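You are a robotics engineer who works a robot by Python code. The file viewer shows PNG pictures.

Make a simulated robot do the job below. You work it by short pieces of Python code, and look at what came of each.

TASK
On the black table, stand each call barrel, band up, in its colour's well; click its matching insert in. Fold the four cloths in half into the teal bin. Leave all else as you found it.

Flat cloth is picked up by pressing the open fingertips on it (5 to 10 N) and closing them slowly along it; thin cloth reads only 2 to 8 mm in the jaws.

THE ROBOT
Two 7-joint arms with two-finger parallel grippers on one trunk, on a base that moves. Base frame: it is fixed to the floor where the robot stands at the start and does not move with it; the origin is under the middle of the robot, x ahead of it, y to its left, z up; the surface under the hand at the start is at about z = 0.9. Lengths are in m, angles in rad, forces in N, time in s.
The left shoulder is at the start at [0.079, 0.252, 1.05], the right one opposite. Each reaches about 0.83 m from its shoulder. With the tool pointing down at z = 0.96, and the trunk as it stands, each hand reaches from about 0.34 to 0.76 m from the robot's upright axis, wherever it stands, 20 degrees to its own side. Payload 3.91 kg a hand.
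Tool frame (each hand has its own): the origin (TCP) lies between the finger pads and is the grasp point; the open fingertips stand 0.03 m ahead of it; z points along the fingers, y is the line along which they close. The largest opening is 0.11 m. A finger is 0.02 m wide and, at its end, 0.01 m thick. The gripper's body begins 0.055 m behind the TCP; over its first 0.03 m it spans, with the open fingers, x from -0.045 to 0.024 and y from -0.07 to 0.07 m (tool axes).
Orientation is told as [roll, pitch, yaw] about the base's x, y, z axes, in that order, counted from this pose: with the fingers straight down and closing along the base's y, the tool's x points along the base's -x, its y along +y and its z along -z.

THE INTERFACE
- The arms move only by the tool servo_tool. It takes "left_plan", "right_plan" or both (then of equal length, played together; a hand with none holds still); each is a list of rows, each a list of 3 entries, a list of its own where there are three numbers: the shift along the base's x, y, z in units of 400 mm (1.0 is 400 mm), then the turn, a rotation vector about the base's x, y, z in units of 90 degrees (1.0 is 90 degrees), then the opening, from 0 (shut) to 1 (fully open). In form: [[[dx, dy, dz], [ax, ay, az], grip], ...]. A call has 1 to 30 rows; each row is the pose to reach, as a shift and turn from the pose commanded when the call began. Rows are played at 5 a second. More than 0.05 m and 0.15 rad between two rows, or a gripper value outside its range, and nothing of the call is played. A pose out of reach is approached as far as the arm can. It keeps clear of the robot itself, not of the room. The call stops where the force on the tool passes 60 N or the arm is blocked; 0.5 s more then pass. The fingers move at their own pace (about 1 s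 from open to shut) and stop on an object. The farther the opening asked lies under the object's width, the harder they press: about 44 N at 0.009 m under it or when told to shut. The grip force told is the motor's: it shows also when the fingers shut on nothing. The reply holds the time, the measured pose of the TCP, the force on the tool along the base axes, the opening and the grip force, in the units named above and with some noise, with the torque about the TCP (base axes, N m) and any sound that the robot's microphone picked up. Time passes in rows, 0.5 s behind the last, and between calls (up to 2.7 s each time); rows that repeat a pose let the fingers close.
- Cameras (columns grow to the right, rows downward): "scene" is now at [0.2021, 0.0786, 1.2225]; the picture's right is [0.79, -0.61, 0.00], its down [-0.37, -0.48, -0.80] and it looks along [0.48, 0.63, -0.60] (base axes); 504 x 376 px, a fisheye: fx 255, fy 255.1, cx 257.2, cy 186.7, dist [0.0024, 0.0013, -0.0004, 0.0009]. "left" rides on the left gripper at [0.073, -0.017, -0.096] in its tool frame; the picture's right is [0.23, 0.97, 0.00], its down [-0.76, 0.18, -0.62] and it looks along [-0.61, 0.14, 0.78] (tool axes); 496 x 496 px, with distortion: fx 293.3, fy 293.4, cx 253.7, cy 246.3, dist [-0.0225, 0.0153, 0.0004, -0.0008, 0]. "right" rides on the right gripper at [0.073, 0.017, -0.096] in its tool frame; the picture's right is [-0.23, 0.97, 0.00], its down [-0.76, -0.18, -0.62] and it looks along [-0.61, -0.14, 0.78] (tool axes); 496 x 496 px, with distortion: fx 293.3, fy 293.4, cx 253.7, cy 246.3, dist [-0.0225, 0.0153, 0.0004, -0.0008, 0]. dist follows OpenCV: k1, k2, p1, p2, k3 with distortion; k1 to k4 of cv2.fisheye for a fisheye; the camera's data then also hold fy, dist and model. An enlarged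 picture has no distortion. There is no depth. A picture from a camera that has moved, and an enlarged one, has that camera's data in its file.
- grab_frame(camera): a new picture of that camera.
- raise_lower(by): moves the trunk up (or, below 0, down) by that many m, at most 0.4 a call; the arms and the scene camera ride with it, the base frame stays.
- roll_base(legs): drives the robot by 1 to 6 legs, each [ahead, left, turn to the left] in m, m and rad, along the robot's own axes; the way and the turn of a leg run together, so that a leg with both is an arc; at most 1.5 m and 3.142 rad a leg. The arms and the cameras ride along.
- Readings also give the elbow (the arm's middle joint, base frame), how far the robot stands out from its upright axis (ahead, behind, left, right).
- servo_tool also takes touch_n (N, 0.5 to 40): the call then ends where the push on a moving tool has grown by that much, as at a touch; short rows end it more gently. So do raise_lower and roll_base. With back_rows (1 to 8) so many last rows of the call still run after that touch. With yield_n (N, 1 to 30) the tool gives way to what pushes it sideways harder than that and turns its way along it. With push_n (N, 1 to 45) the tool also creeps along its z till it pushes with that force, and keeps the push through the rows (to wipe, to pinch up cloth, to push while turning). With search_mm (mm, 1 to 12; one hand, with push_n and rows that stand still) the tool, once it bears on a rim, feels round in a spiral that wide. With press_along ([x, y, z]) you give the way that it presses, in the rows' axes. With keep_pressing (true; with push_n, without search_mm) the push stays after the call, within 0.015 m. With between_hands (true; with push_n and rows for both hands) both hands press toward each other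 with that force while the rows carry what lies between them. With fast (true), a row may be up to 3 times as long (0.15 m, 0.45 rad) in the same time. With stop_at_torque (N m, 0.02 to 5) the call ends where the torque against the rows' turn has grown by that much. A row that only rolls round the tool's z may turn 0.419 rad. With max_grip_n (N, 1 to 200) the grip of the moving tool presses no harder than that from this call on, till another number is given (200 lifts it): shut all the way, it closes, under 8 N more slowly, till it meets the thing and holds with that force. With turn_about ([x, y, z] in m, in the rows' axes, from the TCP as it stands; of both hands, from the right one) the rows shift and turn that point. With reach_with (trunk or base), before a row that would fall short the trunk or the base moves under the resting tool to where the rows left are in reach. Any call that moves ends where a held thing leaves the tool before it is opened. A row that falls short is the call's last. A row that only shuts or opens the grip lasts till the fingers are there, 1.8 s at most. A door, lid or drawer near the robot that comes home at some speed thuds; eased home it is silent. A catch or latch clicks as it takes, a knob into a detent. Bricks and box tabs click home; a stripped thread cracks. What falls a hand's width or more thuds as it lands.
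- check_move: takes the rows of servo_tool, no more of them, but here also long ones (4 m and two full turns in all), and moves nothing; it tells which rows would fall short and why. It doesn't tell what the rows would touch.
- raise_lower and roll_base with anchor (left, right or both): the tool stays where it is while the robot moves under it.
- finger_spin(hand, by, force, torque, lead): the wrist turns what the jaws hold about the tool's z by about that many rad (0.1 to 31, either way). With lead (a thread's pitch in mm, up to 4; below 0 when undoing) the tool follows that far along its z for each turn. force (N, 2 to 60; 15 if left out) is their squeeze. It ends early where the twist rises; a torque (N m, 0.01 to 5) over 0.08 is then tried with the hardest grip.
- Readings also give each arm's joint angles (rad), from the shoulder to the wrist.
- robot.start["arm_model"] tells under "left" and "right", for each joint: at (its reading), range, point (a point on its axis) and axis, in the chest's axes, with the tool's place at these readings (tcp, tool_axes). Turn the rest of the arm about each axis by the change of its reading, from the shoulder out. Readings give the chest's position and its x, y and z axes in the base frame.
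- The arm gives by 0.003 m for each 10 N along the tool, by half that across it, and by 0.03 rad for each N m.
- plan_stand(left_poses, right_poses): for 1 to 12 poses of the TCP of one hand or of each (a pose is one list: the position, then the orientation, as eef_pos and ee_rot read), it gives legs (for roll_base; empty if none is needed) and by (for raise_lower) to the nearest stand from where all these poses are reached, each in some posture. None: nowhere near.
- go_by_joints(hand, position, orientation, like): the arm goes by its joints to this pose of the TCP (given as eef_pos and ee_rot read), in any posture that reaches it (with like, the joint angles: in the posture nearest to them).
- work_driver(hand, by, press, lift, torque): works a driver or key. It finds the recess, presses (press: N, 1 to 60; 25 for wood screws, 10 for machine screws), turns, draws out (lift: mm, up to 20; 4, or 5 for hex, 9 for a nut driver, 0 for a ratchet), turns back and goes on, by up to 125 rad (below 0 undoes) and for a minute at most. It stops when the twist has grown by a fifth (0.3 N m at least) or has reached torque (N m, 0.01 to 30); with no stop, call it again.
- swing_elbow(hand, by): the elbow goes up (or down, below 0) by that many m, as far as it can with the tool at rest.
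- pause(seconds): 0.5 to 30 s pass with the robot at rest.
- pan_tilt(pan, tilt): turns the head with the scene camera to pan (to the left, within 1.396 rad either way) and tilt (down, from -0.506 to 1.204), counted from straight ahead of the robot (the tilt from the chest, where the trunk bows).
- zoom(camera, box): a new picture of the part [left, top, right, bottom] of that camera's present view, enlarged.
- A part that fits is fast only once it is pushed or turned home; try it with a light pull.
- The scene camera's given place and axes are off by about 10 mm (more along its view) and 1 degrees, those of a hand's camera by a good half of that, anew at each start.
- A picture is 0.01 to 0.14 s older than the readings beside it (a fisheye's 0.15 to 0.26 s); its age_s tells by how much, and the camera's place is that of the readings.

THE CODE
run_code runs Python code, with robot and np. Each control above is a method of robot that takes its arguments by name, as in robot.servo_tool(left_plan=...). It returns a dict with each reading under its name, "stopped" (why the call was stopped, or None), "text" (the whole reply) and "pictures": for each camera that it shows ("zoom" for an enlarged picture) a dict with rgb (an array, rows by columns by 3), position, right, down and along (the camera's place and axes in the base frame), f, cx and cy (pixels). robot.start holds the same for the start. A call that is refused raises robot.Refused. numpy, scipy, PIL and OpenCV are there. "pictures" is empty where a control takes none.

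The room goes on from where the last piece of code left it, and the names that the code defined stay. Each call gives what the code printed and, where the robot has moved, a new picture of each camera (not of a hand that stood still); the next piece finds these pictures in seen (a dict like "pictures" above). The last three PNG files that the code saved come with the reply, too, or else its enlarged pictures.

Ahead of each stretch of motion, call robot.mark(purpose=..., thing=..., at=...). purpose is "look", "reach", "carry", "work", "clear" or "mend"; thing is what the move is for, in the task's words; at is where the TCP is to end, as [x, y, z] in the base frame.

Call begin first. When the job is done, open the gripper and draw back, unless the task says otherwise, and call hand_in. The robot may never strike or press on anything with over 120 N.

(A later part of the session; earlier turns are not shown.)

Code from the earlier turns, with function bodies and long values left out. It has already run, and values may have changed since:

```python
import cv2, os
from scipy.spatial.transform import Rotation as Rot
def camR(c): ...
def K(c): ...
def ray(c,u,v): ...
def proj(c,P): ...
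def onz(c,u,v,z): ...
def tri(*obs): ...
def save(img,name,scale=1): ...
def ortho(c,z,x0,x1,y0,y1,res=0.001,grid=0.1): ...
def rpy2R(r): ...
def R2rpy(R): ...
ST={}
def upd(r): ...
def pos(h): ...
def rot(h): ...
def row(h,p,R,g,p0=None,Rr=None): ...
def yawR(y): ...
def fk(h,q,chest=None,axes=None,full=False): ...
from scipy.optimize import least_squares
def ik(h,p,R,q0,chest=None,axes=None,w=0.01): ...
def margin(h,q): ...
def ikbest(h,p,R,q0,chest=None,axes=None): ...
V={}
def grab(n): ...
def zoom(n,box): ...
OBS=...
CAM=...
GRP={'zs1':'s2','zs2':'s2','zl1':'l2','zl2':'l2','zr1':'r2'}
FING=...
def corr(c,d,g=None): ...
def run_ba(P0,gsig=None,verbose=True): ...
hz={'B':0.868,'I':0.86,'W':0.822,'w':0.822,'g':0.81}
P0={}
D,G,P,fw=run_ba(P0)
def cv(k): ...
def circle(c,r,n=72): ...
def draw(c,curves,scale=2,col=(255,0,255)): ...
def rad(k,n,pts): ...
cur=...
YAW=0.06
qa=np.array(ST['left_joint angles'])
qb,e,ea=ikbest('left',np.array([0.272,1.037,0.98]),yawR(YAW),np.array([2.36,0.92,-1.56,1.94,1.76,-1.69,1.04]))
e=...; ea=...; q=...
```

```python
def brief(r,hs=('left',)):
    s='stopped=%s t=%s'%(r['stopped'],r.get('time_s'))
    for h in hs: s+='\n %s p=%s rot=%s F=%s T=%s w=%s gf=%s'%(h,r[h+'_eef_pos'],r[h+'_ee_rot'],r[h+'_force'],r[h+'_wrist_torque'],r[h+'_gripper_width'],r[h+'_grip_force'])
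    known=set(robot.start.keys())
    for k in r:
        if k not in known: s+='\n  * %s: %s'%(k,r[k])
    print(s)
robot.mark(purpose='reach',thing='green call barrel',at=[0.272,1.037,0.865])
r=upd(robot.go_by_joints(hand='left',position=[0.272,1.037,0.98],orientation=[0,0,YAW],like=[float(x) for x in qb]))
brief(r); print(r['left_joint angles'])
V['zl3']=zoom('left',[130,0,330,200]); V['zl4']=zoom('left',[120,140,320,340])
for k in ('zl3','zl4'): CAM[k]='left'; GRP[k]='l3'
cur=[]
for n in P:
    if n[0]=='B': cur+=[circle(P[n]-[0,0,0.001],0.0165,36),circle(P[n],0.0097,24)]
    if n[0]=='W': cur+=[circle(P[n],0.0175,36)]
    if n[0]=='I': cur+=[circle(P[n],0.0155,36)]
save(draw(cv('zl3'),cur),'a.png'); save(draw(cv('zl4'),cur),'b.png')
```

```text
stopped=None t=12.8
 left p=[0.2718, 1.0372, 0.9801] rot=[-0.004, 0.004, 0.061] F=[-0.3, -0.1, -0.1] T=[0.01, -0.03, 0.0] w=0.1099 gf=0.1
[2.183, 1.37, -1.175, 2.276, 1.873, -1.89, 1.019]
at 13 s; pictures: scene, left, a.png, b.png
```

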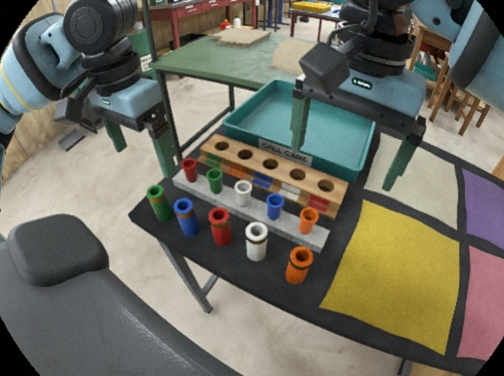

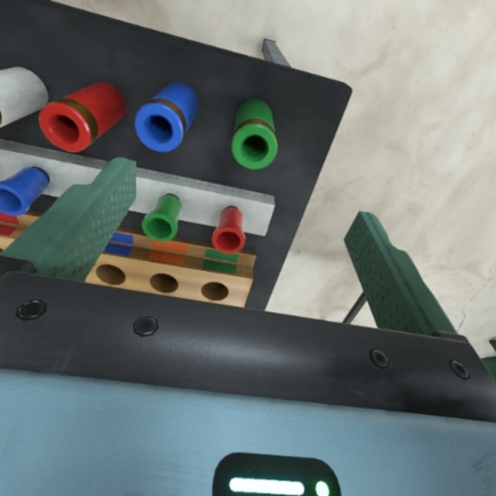

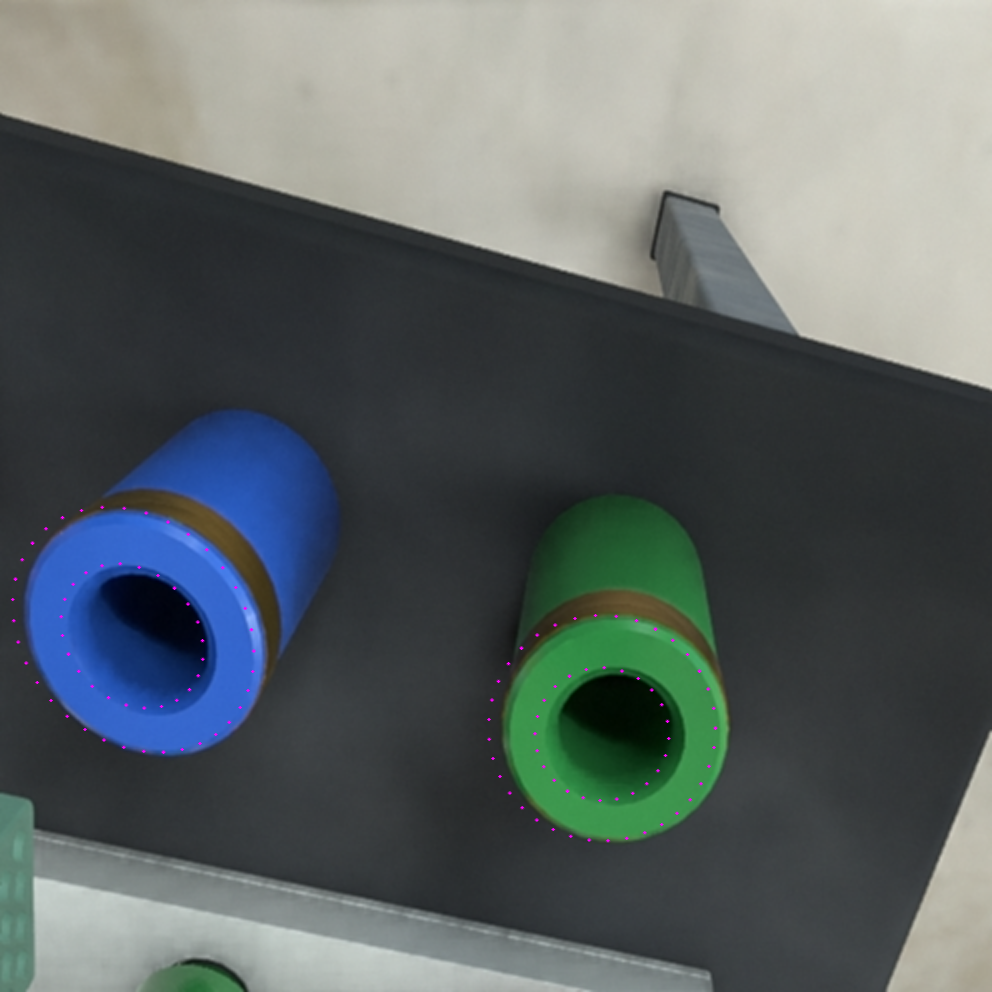

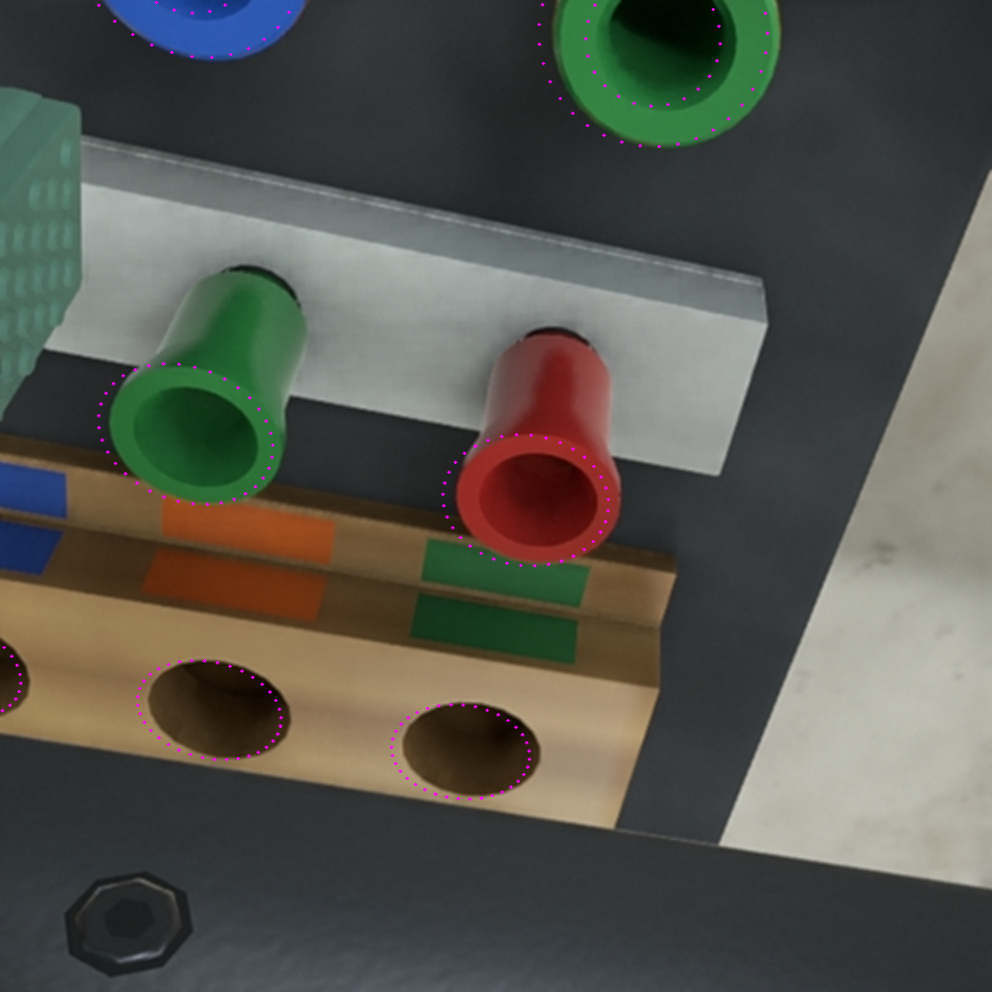

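```python
from scipy.ndimage import map_coordinates, gaussian_filter
from scipy.optimize import minimize
from scipy.spatial.transform import Slerp
def lab(c):
    if '_lab' not in c:
        L=cv2.cvtColor(np.ascontiguousarray(c['rgb']).astype(np.uint8),cv2.COLOR_RGB2LAB).astype(float)
        c['_lab']=gaussian_filter(L,(0.8,0.8,0))
    return c['_lab']
def samp(c,Q):
    uv=proj(c,Q); L=lab(c); H,W=L.shape[:2]
    ok=(uv[:,0]>1)&(uv[:,0]<W-2)&(uv[:,1]>1)&(uv[:,1]<H-2)
    return np.stack([map_coordinates(L[...,i],[uv[:,1]-0.5,uv[:,0]-0.5],order=1,mode='nearest') for i in range(3)],1),ok
def ringscore(c,cen,rings,d=0.0004,cap=25):
    s=0
    for (r,dz,a0,a1) in rings:
        a=np.radians(np.linspace(a0,a1,max(8,int((a1-a0)/5))));u=np.c_[np.cos(a),np.sin(a),0*a]
        A,ok=samp(c,cen+[0,0,dz]+u*(r-d));B,ok2=samp(c,cen+[0,0,dz]+u*(r+d))
        s+=(cap*np.tanh(np.linalg.norm(A-B,axis=1)/cap)*ok*ok2).sum()
    return s
def fitring(c,p0,rings,span=0.005):
    p0=np.array(p0,float); best=(-1,None)
    for dx in np.arange(-span,span+1e-9,0.0005):
        for dy in np.arange(-span,span+1e-9,0.0005):
            s=ringscore(c,p0+[dx,dy,0],rings)
            if s>best[0]: best=(s,(dx,dy))
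    o=minimize(lambda x:-ringscore(c,p0+[x[0]/1000,x[1]/1000,0],rings),np.array(best[1])*1000,method='Nelder-Mead',options=dict(xatol=0.02,fatol=0.1,initial_simplex=np.array(best[1])*1000+np.array([[0,0],[.3,0],[0,.3]])))
    return p0+[o.x[0]/1000,o.x[1]/1000,0]
RB=[(0.0097,0,0,360),(0.0163,-0.0015,-70,70)]
RW=[(0.0175,0,0,360)]
RI=[(0.0153,0,0,360),(0.0112,0,0,360)]
def hz_(h,pt,half=45):
    # enlarged, corrected picture of hand camera h (or scene) around the 3D point pt
    c0=corr(grab(h),D[h]); u,v=proj(c0,pt)[0]; H,W=c0['rgb'].shape[:2]
    u=np.clip(u,half,W-half); v=np.clip(v,half,H-half)
    return corr(zoom(h,[u-half,v-half,u+half,v+half]),D[h])
def smoothpath(keys,rc=0.03):
    # polyline with rounded corners -> dense points and key parameter
    keys=[np.array(k,float) for k in keys]; pts=[keys[0]]; par=[0]
    for i in range(1,len(keys)-1):
        a,b,c=keys[i-1],keys[i],keys[i+1]; la,lb=np.linalg.norm(b-a),np.linalg.norm(c-b)
        r_=rc[i-1] if hasattr(rc,'__len__') else rc
        da=min(r_,la*(0.95 if i==1 else 0.5)); db=min(r_,lb*(0.95 if i==len(keys)-2 else 0.5))
        p1=b+(a-b)*da/max(la,1e-9); p2=b+(c-b)*db/max(lb,1e-9)
        for t in np.linspace(0,1,9):
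            pts.append((1-t)**2*p1+2*t*(1-t)*b+t*t*p2); par.append(i-da/max(la,1e-9)*(1-t)+db/max(lb,1e-9)*t)
    pts.append(keys[-1]); par.append(len(keys)-1)
    return np.array(pts),np.array(par)
def mkrows(h,way,R=None,g=None,n=None,step=0.036,rc=0.03,g0=None,gspan=(0,1),rspan=(0,1),ease=0.6):
    p0,Ra=pos(h),rot(h); R=Ra if R is None else R
    pts,par=smoothpath([p0]+list(way),rc); s=np.r_[0,np.cumsum(np.linalg.norm(np.diff(pts,axis=0),axis=1))]
    ang=np.linalg.norm(Rot.from_matrix(R@Ra.T).as_rotvec())
    if n is None: n=int(max(2,np.ceil(s[-1]/step),np.ceil(ang/0.10/(rspan[1]-rspan[0]))))
    g0=GR[h] if g0 is None else g0; g=g0 if g is None else g
    rv=Rot.from_matrix(R@Ra.T).as_rotvec(); rows=[]
    for i in range(1,n+1):
        t=i/n; u=(1-ease)*t+ease*(3*t*t-2*t**3)
        p=np.array([np.interp(u*s[-1],s,pts[:,j]) for j in range(3)])
        ur=np.clip((u-rspan[0])/(rspan[1]-rspan[0]),0,1); ug=np.clip((t-gspan[0])/max(gspan[1]-gspan[0],1e-9),0,1)
        rows.append(row(h,p,Rot.from_rotvec(rv*ur).as_matrix()@Ra,g0+(g-g0)*ug))
    return rows
GR={'left':1.0,'right':1.0}
def servo(left=None,right=None,**kw):
    a={}
    if left is not None: a['left_plan']=left; GR['left']=left[-1][2]
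    if right is not None: a['right_plan']=right; GR['right']=right[-1][2]
    return upd(robot.servo_tool(**a,**kw))
c=cv('zl3'); Bg=fitring(c,P['Bg'],RB); Bb=fitring(c,P['Bb'],RB); print(Bg,Bg-P['Bg'],Bb-P['Bb'])
c=cv('zl4')
for n in ('Wg','Wo'): print(n,fitring(c,P[n],RW)-P[n])
for n in ('Ig','Ir'): print(n,fitring(c,P[n],RI)-P[n])
robot.mark(purpose='reach',thing='green call barrel',at=[float(Bg[0]),float(Bg[1]),0.865])
L=mkrows('left',[[Bg[0],Bg[1],0.925]],yawR(YAW),g=0.047/0.11,n=7,gspan=(0,0.5))
Rr=mkrows('right',[[0.37,0.55,1.03]],yawR(0),n=7)
r=servo(L,Rr); brief(r,('left','right'))
c=hz_('left',Bg); Bg2=fitring(c,Bg,RB); print(Bg2,Bg2-Bg)
save(draw(c,[circle(Bg2,0.0097),circle(Bg2-[0,0,.0015],0.0163)]),'a.png')
```

```text
[0.2719 1.0399 0.8709] [-0.0001  0.0026  0.    ] [0.0005 0.0019 0.    ]
Wg [-0.0016  0.0027  0.    ]
Wo [-0.0009  0.0026  0.    ]
Ig [-0.0001  0.0019  0.    ]
Ir [-0.001   0.0023  0.    ]
stopped=None t=14.6
 left p=[0.2719, 1.0398, 0.9248] rot=[0.003, -0.004, 0.063] F=[-0.3, 0.0, -0.3] T=[0.0, -0.04, 0.0] w=0.0473 gf=0.1
 right p=[0.3701, 0.5498, 1.0299] rot=[0.0, 0.002, -0.002] F=[0.1, 0.0, -0.1] T=[0.0, 0.02, 0.0] w=0.1099 gf=0.1
  * left joints allow a turn about the tool's z of: [3.84, -1.92]
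  * right joints allow a turn about the tool's z of: [5.061, -1.222]
[0.2757 1.0354 0.8709] [ 0.0038 -0.0045  0.    ]
at 15 s; pictures: scene, right, left, a.png
```

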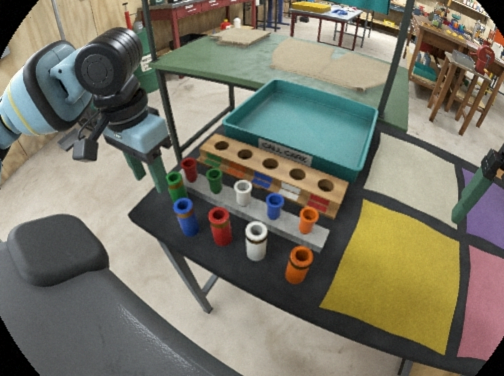

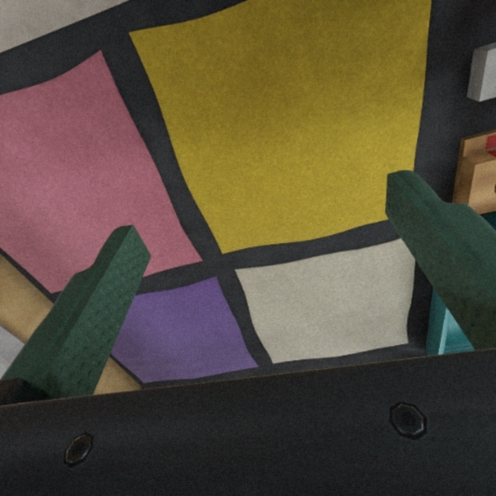

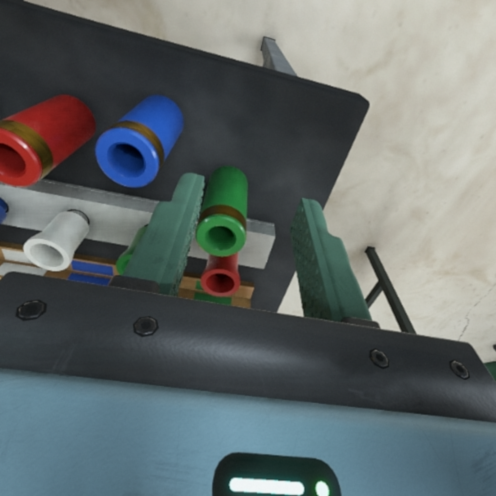

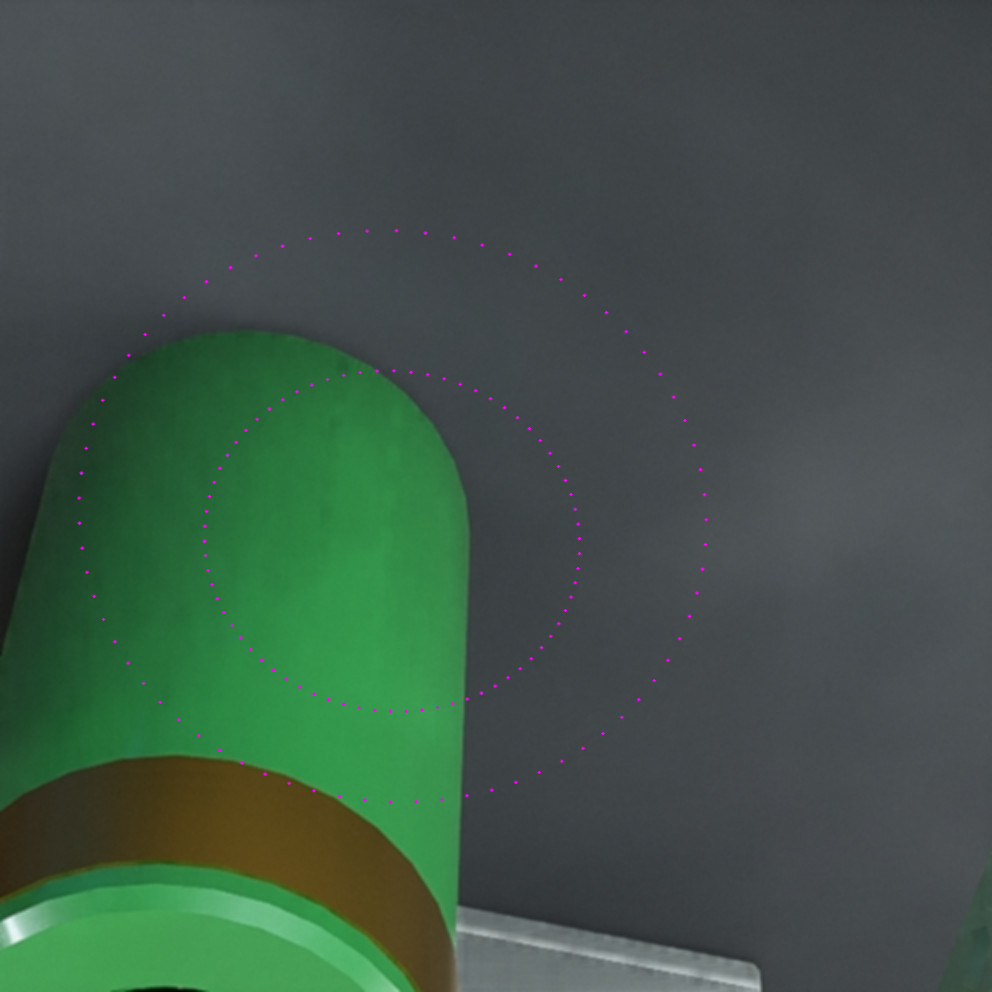

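```python
print(r['text'])
c=corr(grab('left'),D['left']); g0=onz(c,221,236,0.871); print(g0)
c=hz_('left',g0,60); Bg=fitring(c,g0,RB); print(Bg)
save(draw(c,[circle(Bg,0.0097),circle(Bg-[0,0,.0015],0.0163),circle(Bg-[0,0,.072],0.016)]),'a.png')
s=corr(zoom('scene',[140,130,260,250]),D['scene'])
cur=[circle(Bg,0.0097),circle(Bg-[0,0,.0015],0.0163)]
for n in P:
    if n[0]=='B': cur+=[circle(P[n]-[0,0,0.001],0.0165,36)]
    if n[0]=='W': cur+=[circle(P[n],0.0175,36)]
    if n[0]=='I': cur+=[circle(P[n],0.0155,36)]
save(draw(s,cur),'b.png')
```

```text
time_s: 14.6
left_eef_pos: [0.2719, 1.0398, 0.9248]
left_ee_rot: [0.003, -0.004, 0.063]
left_force: [-0.3, 0.0, -0.3]
left_wrist_torque: [0.0, -0.04, 0.0]
left_gripper_width: 0.0473
left_grip_force: 0.1
left_joint angles: [2.058, 1.424, -1.236, 2.337, 1.73, -1.758, 0.986]
left_elbow: [0.067, 1.262, 1.0532]
right_eef_pos: [0.3701, 0.5498, 1.0299]
right_ee_rot: [0.0, 0.002, -0.002]
right_force: [0.1, 0.0, -0.1]
right_wrist_torque: [0.0, 0.02, 0.0]
right_gripper_width: 0.1099
right_grip_force: 0.1
right_joint angles: [2.459, 0.599, -1.438, 1.852, -1.227, 1.789, -1.833]
right_elbow: [0.266, 0.269, 1.144]
left joints allow a turn about the tool's z of: [3.84, -1.92]
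right joints allow a turn about the tool's z of: [5.061, -1.222]
trunk travel left (down, up): [-0.312, 0.202]
robot x, y, heading: [-0.091, 0.6848, -0.002]
stands out: [0.51, 0.31, 0.65, 0.48]
chest position: [-0.0274, 0.6848, 1.0609]
chest axes: [[0.839, 0.0, -0.5441], [0.0, 1.0, 0.0], [0.5441, 0.0, 0.839]]
head pan, tilt: [0.55, 0.852]
[0.314 1.033 0.871]
[0.316  1.0334 0.871 ]
at 15 s; pictures: a.png, b.png
```

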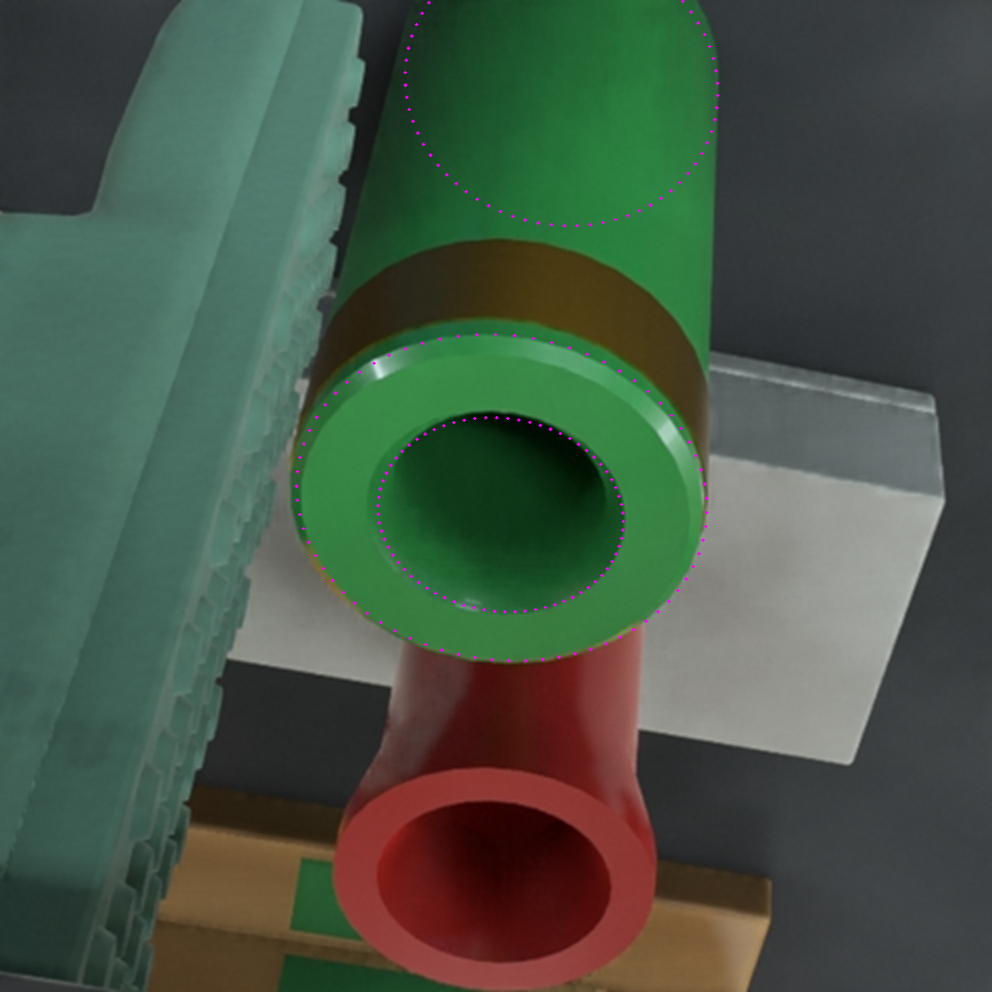

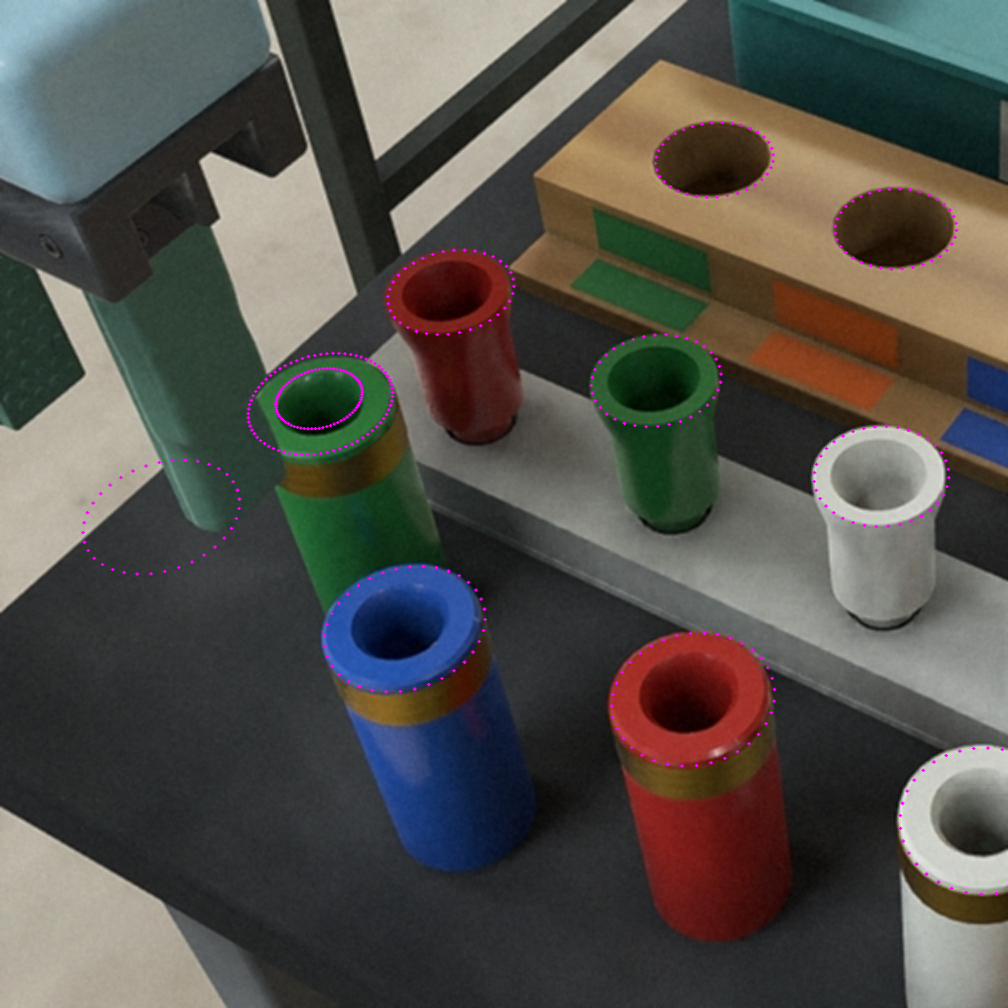

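```python
ZG=0.869
robot.mark(purpose='reach',thing='green call barrel',at=[float(Bg[0]),float(Bg[1]),ZG])
L=mkrows('left',[[Bg[0],Bg[1],0.922],[Bg[0],Bg[1],ZG]],yawR(YAW),n=6,rc=0.02)
r=servo(L); brief(r)
c=hz_('left',Bg,60); B2=fitring(c,Bg,RB); print(B2,B2-pos('left'))
save(draw(c,[circle(B2,0.0097),circle(B2-[0,0,.0015],0.0163)]),'a.png')
```

```text
stopped=None t=16.1
 left p=[0.316, 1.0334, 0.8686] rot=[0.005, 0.0, 0.052] F=[-0.1, 0.1, -0.2] T=[-0.01, -0.01, 0.0] w=0.0473 gf=0.2
  * left joints allow a turn about the tool's z of: [3.84, -1.92]
[0.3172 1.0348 0.871 ] [0.0012 0.0014 0.0024]
at 16 s; pictures: scene, left, a.png
```

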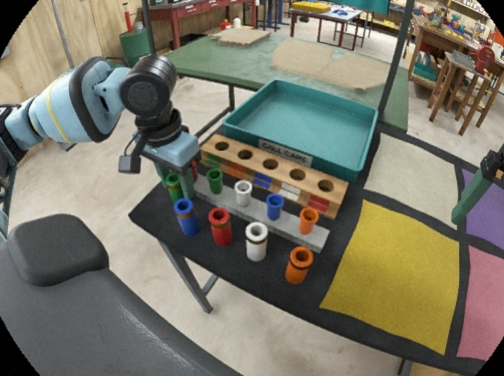

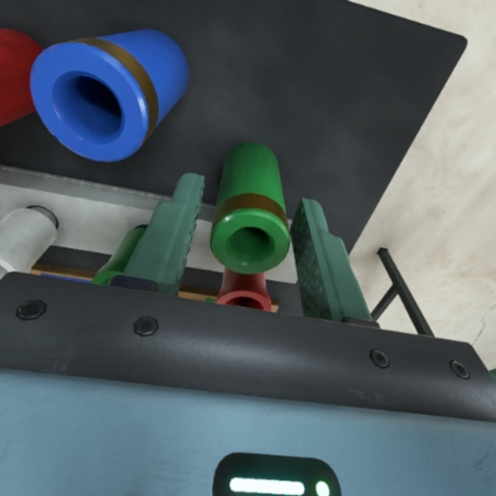

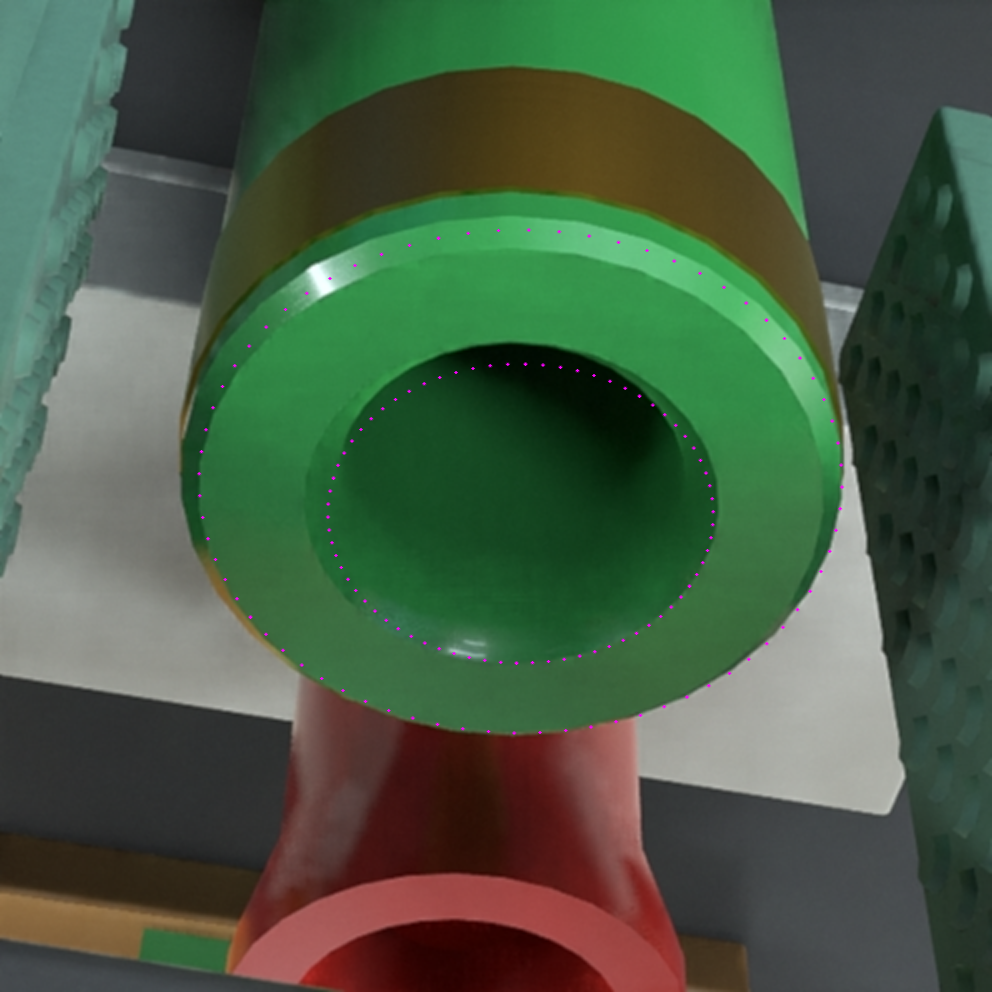

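```python
def hold(h,g,n=1): return [[[0,0,0],[0,0,0],float(g)]]*n
r=servo(hold('left',0.2)); brief(r)
c=hz_('left',Bg,60)
def fitfree(c,p0,rings):
    def f(x):
        return -ringscore(c,p0+[x[0]/1000,x[1]/1000,0],[(r+x[2+i]/1000,dz,a,b) for i,(r,dz,a,b) in enumerate(rings)],d=0.00025)
    n=2+len(rings); o=minimize(f,np.zeros(n),method='Nelder-Mead',options=dict(initial_simplex=np.vstack([np.zeros(n),0.3*np.eye(n)]),xatol=0.01,fatol=0.05,maxiter=2000))
    return p0+[o.x[0]/1000,o.x[1]/1000,0],[round(r[0]+o.x[2+i]/1000,5) for i,r in enumerate(rings)]
RB=[(0.0103,0,0,360),(0.0157,0,-50,50),(0.0168,-0.0012,110,250)]
B2=fitring(c,Bg,RB); print(B2,B2-pos('left')); print(fitfree(c,B2,RB))
save(draw(c,[circle(B2,0.0103),circle(B2,0.0157),circle(B2-[0,0,.0012],0.0168)]),'a.png')
```

```text
stopped=None t=16.7
 left p=[0.3159, 1.0333, 0.8687] rot=[0.005, -0.002, 0.052] F=[-0.2, -0.2, 0.2] T=[-0.01, -0.04, 0.01] w=0.0311 gf=39.4
  * left_mean force: [-0.13, -0.07, 0.03]
  * right_mean force: [0.29, -0.05, -0.04]
  * left joints allow a turn about the tool's z of: [3.84, -1.92]
[0.3168 1.0347 0.871 ] [0.0009 0.0014 0.0023]
(array([0.3169, 1.0346, 0.871 ]), [np.float64(0.0103), np.float64(0.01558), np.float64(0.01668)])
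at 17 s; pictures: scene, left, a.png
```

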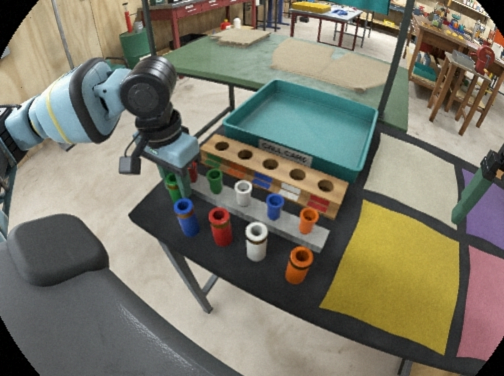

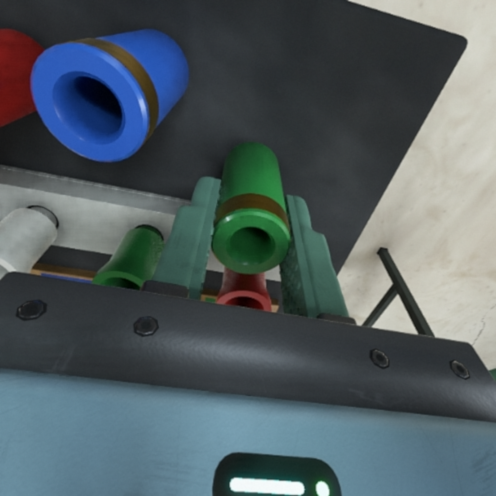

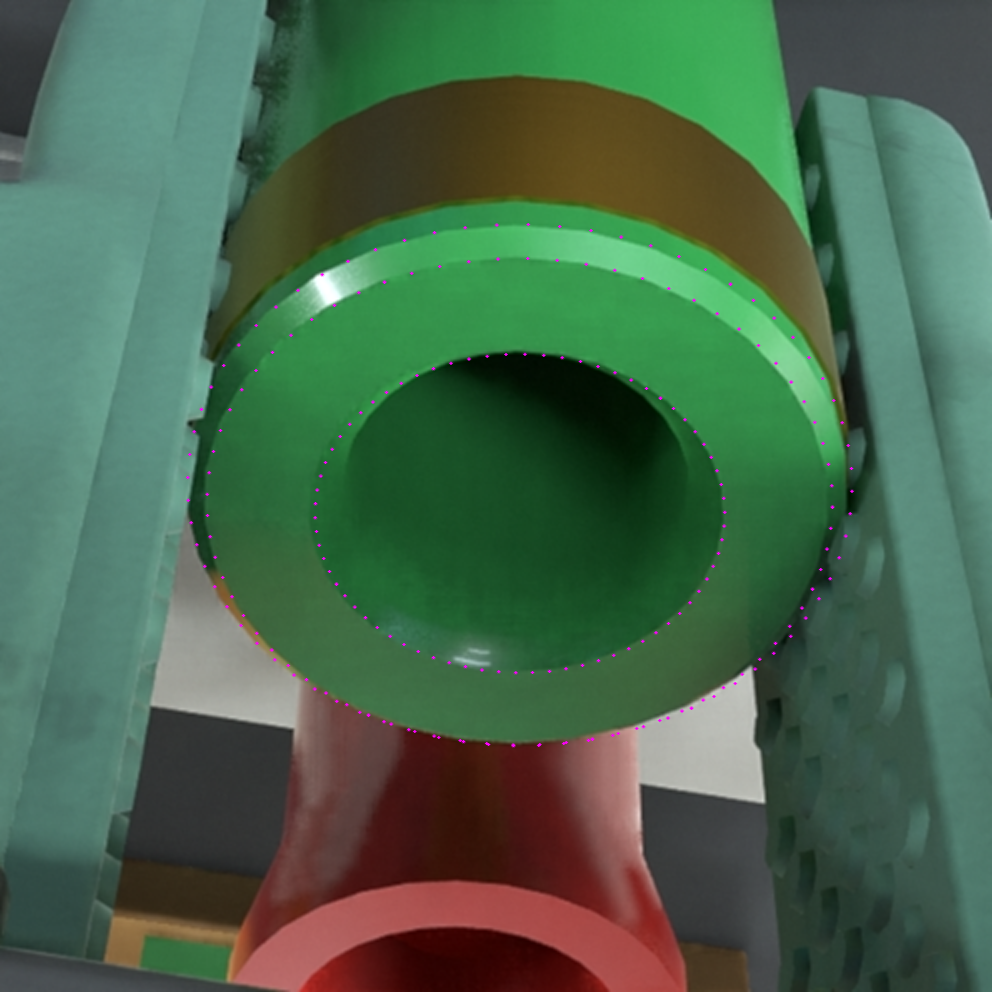

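```python
RB=[(0.0103,0,0,360),(0.0156,0,-50,50),(0.0167,-0.0012,110,250)]
def inhand(p): return rot('left').T@(np.array(p)-pos('left'))
HT=inhand(B2)                       # top centre in the tool frame
HB=inhand(B2-[0,0,0.073])           # bottom centre in the tool frame
Rg=rot('left').copy()
print(HT,HB)
Wg=P['Wg']+[-0.001,0.0026,0]
tgt=Wg+[0,0,0.022]-Rg@HB
robot.mark(purpose='carry',thing='green call barrel',at=[float(tgt[0]),float(tgt[1]),0.875])
p=pos('left')
L=mkrows('left',[[p[0],p[1],0.965],[tgt[0],tgt[1],0.965],tgt],Rg,rc=[0.025,0.04],step=0.03)
r=servo(L); brief(r)
c=hz_('left',Wg,70)
RWn=[(0.0175,0,115,245)]
W2=fitring(c,Wg,RWn,0.004); print('well',W2,W2-Wg)
bot=pos('left')+rot('left')@HB; print('bottom',bot,W2-bot)
save(draw(c,[circle(W2,0.0175),circle(bot+[0,0,0.001],0.0165)]),'a.png')
c2=hz_('left',P['Wo'],70); print(fitring(c2,P['Wo'],RW)-P['Wo'])
```

```text
[-0.001   0.0014 -0.0023] [-0.0009  0.001   0.0707]
stopped=None t=19.2
 left p=[0.475, 1.0489, 0.919] rot=[0.0, -0.001, 0.053] F=[-0.3, -0.3, -0.7] T=[0.04, -0.04, 0.01] w=0.0311 gf=39.5
  * left joints allow a turn about the tool's z of: [3.491, -2.269]
well [0.4734 1.0524 0.8256] [-0.0028  0.0021  0.    ]
bottom [0.4759 1.0499 0.8483] [-0.0025  0.0025 -0.0227]
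[-0.0029  0.0037  0.    ]
at 19 s; pictures: scene, left, a.png
```

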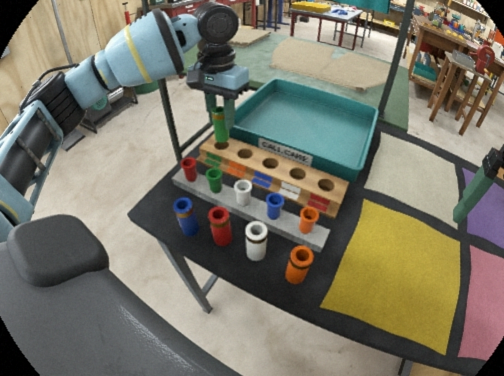

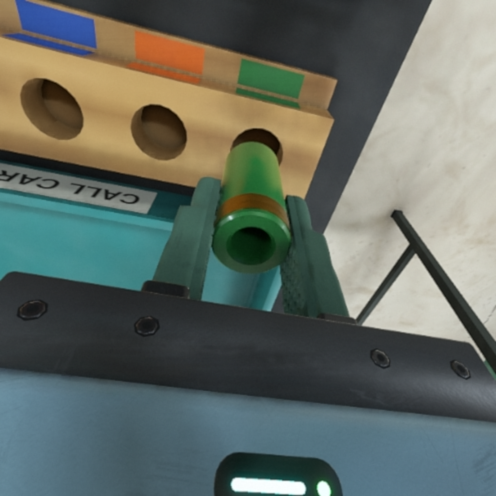

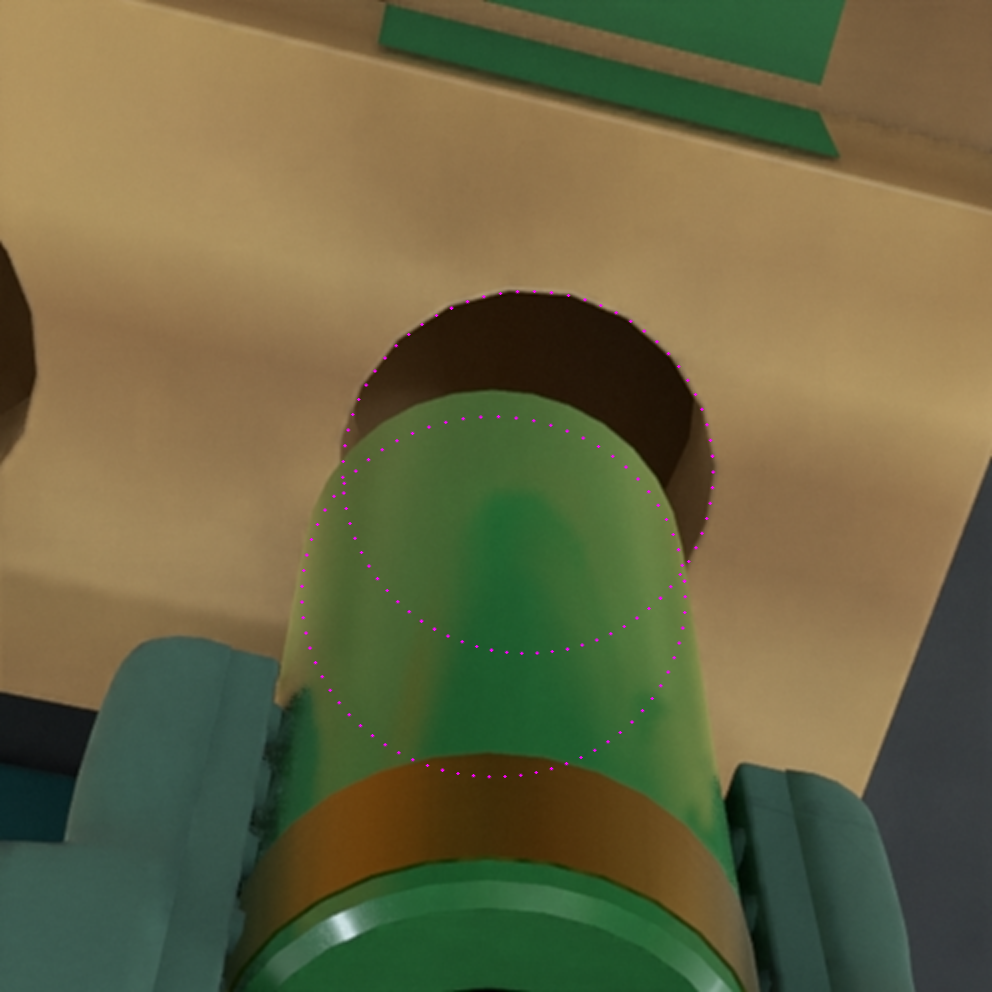

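```python
cL=c
s=hz_('scene',Wg+[0,0,0.03],42)
Ws=fitring(s,P['Wg'],[(0.0175,0,100,350)]); print('well scene',Ws,Ws-P['Wg'])
def fitbottom(c,p0,r=0.0165,span=0.005,dz=0.001):
    d=np.array(c['position'])-p0; a=np.degrees(np.arctan2(d[1],d[0]))
    return fitring(c,p0,[(r,dz,a-85,a+85),(r,dz+0.012,a-100,a-80),(r,dz+0.012,a+80,a+100)],span)
bs=fitbottom(s,bot); bl=fitbottom(cL,bot); print('bot scene',bs,Ws-bs,'bot left',bl,W2-bl)
save(draw(s,[circle(Ws,0.0175),circle(bs+[0,0,.001],0.0165)]),'a.png')
# vertical planes of sight: intersect
def lat(c,a,b):
    d=np.array(b)-c['position']; d=d[:2]/np.linalg.norm(d[:2]); n=np.array([-d[1],d[0]]); return n,float(n@(np.array(a)-b)[:2])
n1,e1=lat(s,Ws,bs); n2,e2=lat(cL,W2,bl); print(n1,e1,n2,e2,np.linalg.solve(np.array([n1,n2]),[e1,e2]))
c3=cv('zl3')
for n,p_ in (('g',np.array([0.2719,1.0399,0.871])),('b',Bb)):
    print(n,[ (h_,(fitbottom(c3,p_-[0,0,h_])-p_)[:2].round(4)) for h_ in (0.073,0.078)])
print(sorted(os.listdir('.'))[:60])
```

```text
well scene [0.4772 1.0478 0.8256] [-0.      0.0001  0.    ]
bot scene [0.4761 1.0431 0.8483] [ 0.001   0.0047 -0.0227] bot left [0.4741 1.0493 0.8483] [-0.0007  0.0031 -0.0227]
[-0.6621  0.7494] 0.002830378741556414 [-0.2658  0.964 ] 0.0031920653225045795 [-0.0008  0.0031]
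g [(0.073, array([-0.0007, -0.0007])), (0.078, array([ 0.0002, -0.0004]))]
b [(0.073, array([-0.0009, -0.0004])), (0.078, array([ 0.0001, -0.0011]))]
['.link', '.mark', '.new', '.shown', 'a.png', 'b.png', 'f.png', 'lc0.png', 'now.json', 'o.png', 'pics', 'printed.txt', 'sc0.png', 'sc1.png', 'zA.png', 'zB.png', 'zC.png', 'zD.png', 'zl1.png', 'zl2.png', 'zr1.png', 'zs1.png', 'zs2.png']
at 19 s; pictures: a.png
```

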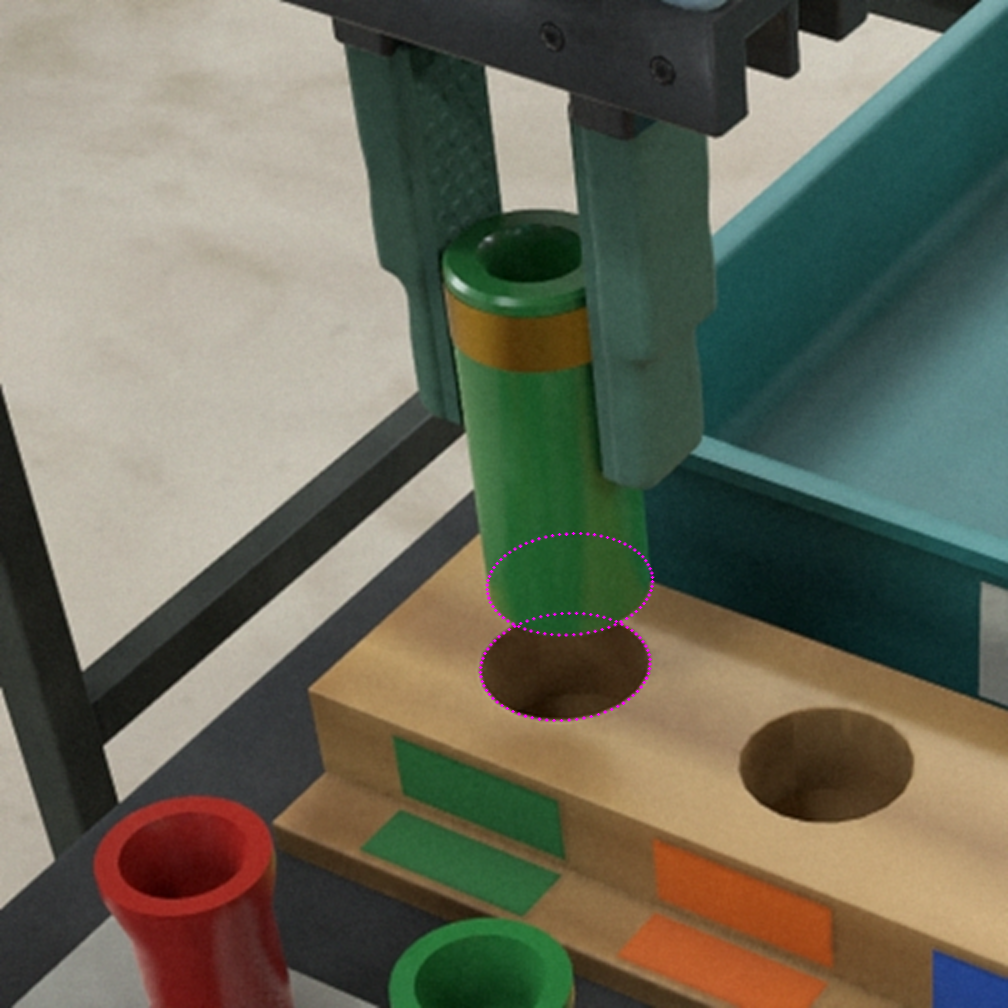

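```python
p=pos('left'); q=p+[-0.0012,0.003,0]
robot.mark(purpose='carry',thing='green call barrel',at=[float(q[0]),float(q[1]),0.875])
rows=[row('left',[q[0],q[1],z],Rg,GR['left']) for z in np.arange(p[2]-0.005,0.8695,-0.005)]
r=servo(rows,touch_n=4); brief(r); print(r['text'])
```

```text
stopped=stopped in row 9 (left hand): the force on the tool changed by as much as was asked; the commanded pose now lies on the row's line, as far along as the tool got t=21.8
 left p=[0.4743, 1.0522, 0.8776] rot=[0.001, -0.001, 0.053] F=[0.3, 0.0, 0.3] T=[0.01, 0.0, 0.0] w=0.0311 gf=39.6
  * left joints allow a turn about the tool's z of: [3.491, -2.269]
  * stopped in row 9 (left hand): the force on the tool changed by as much as was asked; the commanded pose now lies on the row's line, as far along as the tool got
time_s: 21.8
left_eef_pos: [0.4743, 1.0522, 0.8776]
left_ee_rot: [0.001, -0.001, 0.053]
left_force: [0.3, 0.0, 0.3]
left_wrist_torque: [0.01, 0.0, 0.0]
left_gripper_width: 0.0311
left_grip_force: 39.6
left_joint angles: [2.018, 0.963, -1.325, 1.557, 1.492, -1.709, 0.632]
left_elbow: [0.2031, 1.193, 1.028]
right_eef_pos: [0.3699, 0.55, 1.0298]
right_ee_rot: [-0.002, 0.002, -0.002]
right_force: [-0.1, 0.0, 0.1]
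right_wrist_torque: [0.0, -0.01, 0.01]
right_gripper_width: 0.1099
right_grip_force: 0.1
right_joint angles: [2.464, 0.597, -1.435, 1.85, -1.223, 1.794, -1.831]
right_elbow: [0.2659, 0.2699, 1.1431]
left joints allow a turn about the tool's z of: [3.491, -2.269]
trunk travel left (down, up): [-0.31, 0.204]
robot x, y, heading: [-0.091, 0.6848, -0.002]
stands out: [0.62, 0.31, 0.58, 0.48]
chest position: [-0.027, 0.6847, 1.0592]
chest axes: [[0.838, 0.0, -0.5457], [0.0001, 1.0, 0.0], [0.5457, -0.0001, 0.838]]
head pan, tilt: [0.55, 0.852]
stopped in row 9 (left hand): the force on the tool changed by as much as was asked; the commanded pose now lies on the row's line, as far along as the tool got
at 22 s; pictures: scene, left
```

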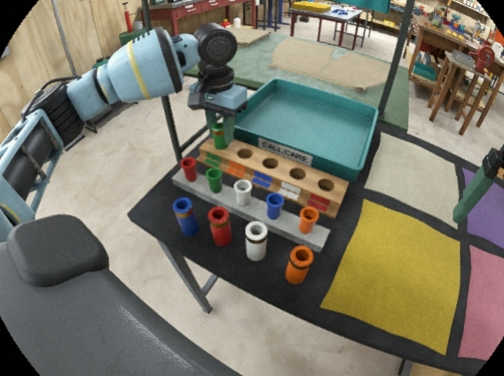

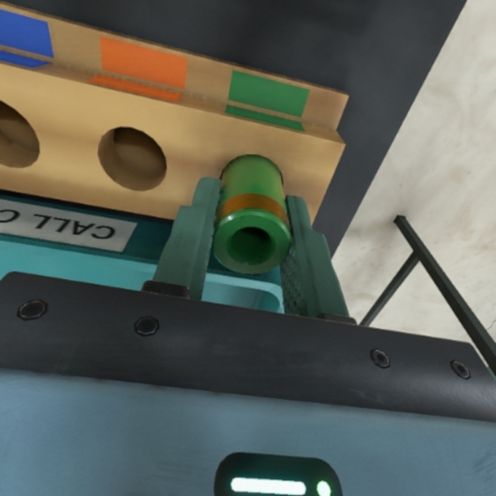

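```python
c=hz_('left',pos('left')-[0,0,0.035],70); W3=fitring(c,W2,[(0.0175,0,115,245)],0.003); print('well',W3)
Bt=fitring(c,pos('left')+rot('left')@HT,RB,0.002); print('top',Bt,inhand(Bt))
save(draw(c,[circle(W3,0.0175),circle(Bt,0.0103)]),'a.png')
TCPW={'g':pos('left').copy()}
GO=0.046/0.11
def release_and_go(nxt,thing,nthing,zh=0.925,zup=0.935,g=GO,zend=ZG):
    p=pos('left')
    robot.mark(purpose='clear',thing=thing,at=[float(p[0]),float(p[1]),zup])
    r=servo(hold('left',0.043/0.11)); brief(r)
    robot.mark(purpose='reach',thing=nthing,at=[float(nxt[0]),float(nxt[1]),zend])
    L=mkrows('left',[[p[0],p[1],zup],[nxt[0],nxt[1],zup],[nxt[0],nxt[1],zh]],yawR(YAW),g=g,rc=[0.02,0.03],step=0.032,gspan=(0.3,0.8))
    r=servo(L); brief(r); return r
r=release_and_go(Bb,'green call barrel','blue call barrel')
c=hz_('left',Bb,60); B2=fitring(c,Bb,RB); print(B2,B2-pos('left'))
save(draw(c,[circle(B2,0.0103),circle(B2,0.0157)]),'b.png')
```

```text
well [0.4741 1.0529 0.8256]
top [0.4754 1.0533 0.8799] [-0.0011  0.001  -0.0023]
stopped=None t=22.4
 left p=[0.4742, 1.0522, 0.8776] rot=[0.001, -0.001, 0.053] F=[0.0, -0.1, -0.2] T=[0.01, 0.0, 0.0] w=0.043 gf=0.0
  * left_mean force: [0.05, -0.14, 0.03]
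  * right_mean force: [-0.09, -0.06, 0.15]
  * left joints allow a turn about the tool's z of: [3.491, -2.269]
stopped=None t=24.7
 left p=[0.2787, 0.9728, 0.9248] rot=[0.003, 0.0, 0.061] F=[-0.2, -0.1, 0.1] T=[0.01, -0.03, 0.0] w=0.0458 gf=0.1
  * left joints allow a turn about the tool's z of: [4.189, -1.745]
[0.2798 0.9748 0.871 ] [ 0.0011  0.002  -0.0538]
at 25 s; pictures: scene, left, a.png, b.png
```

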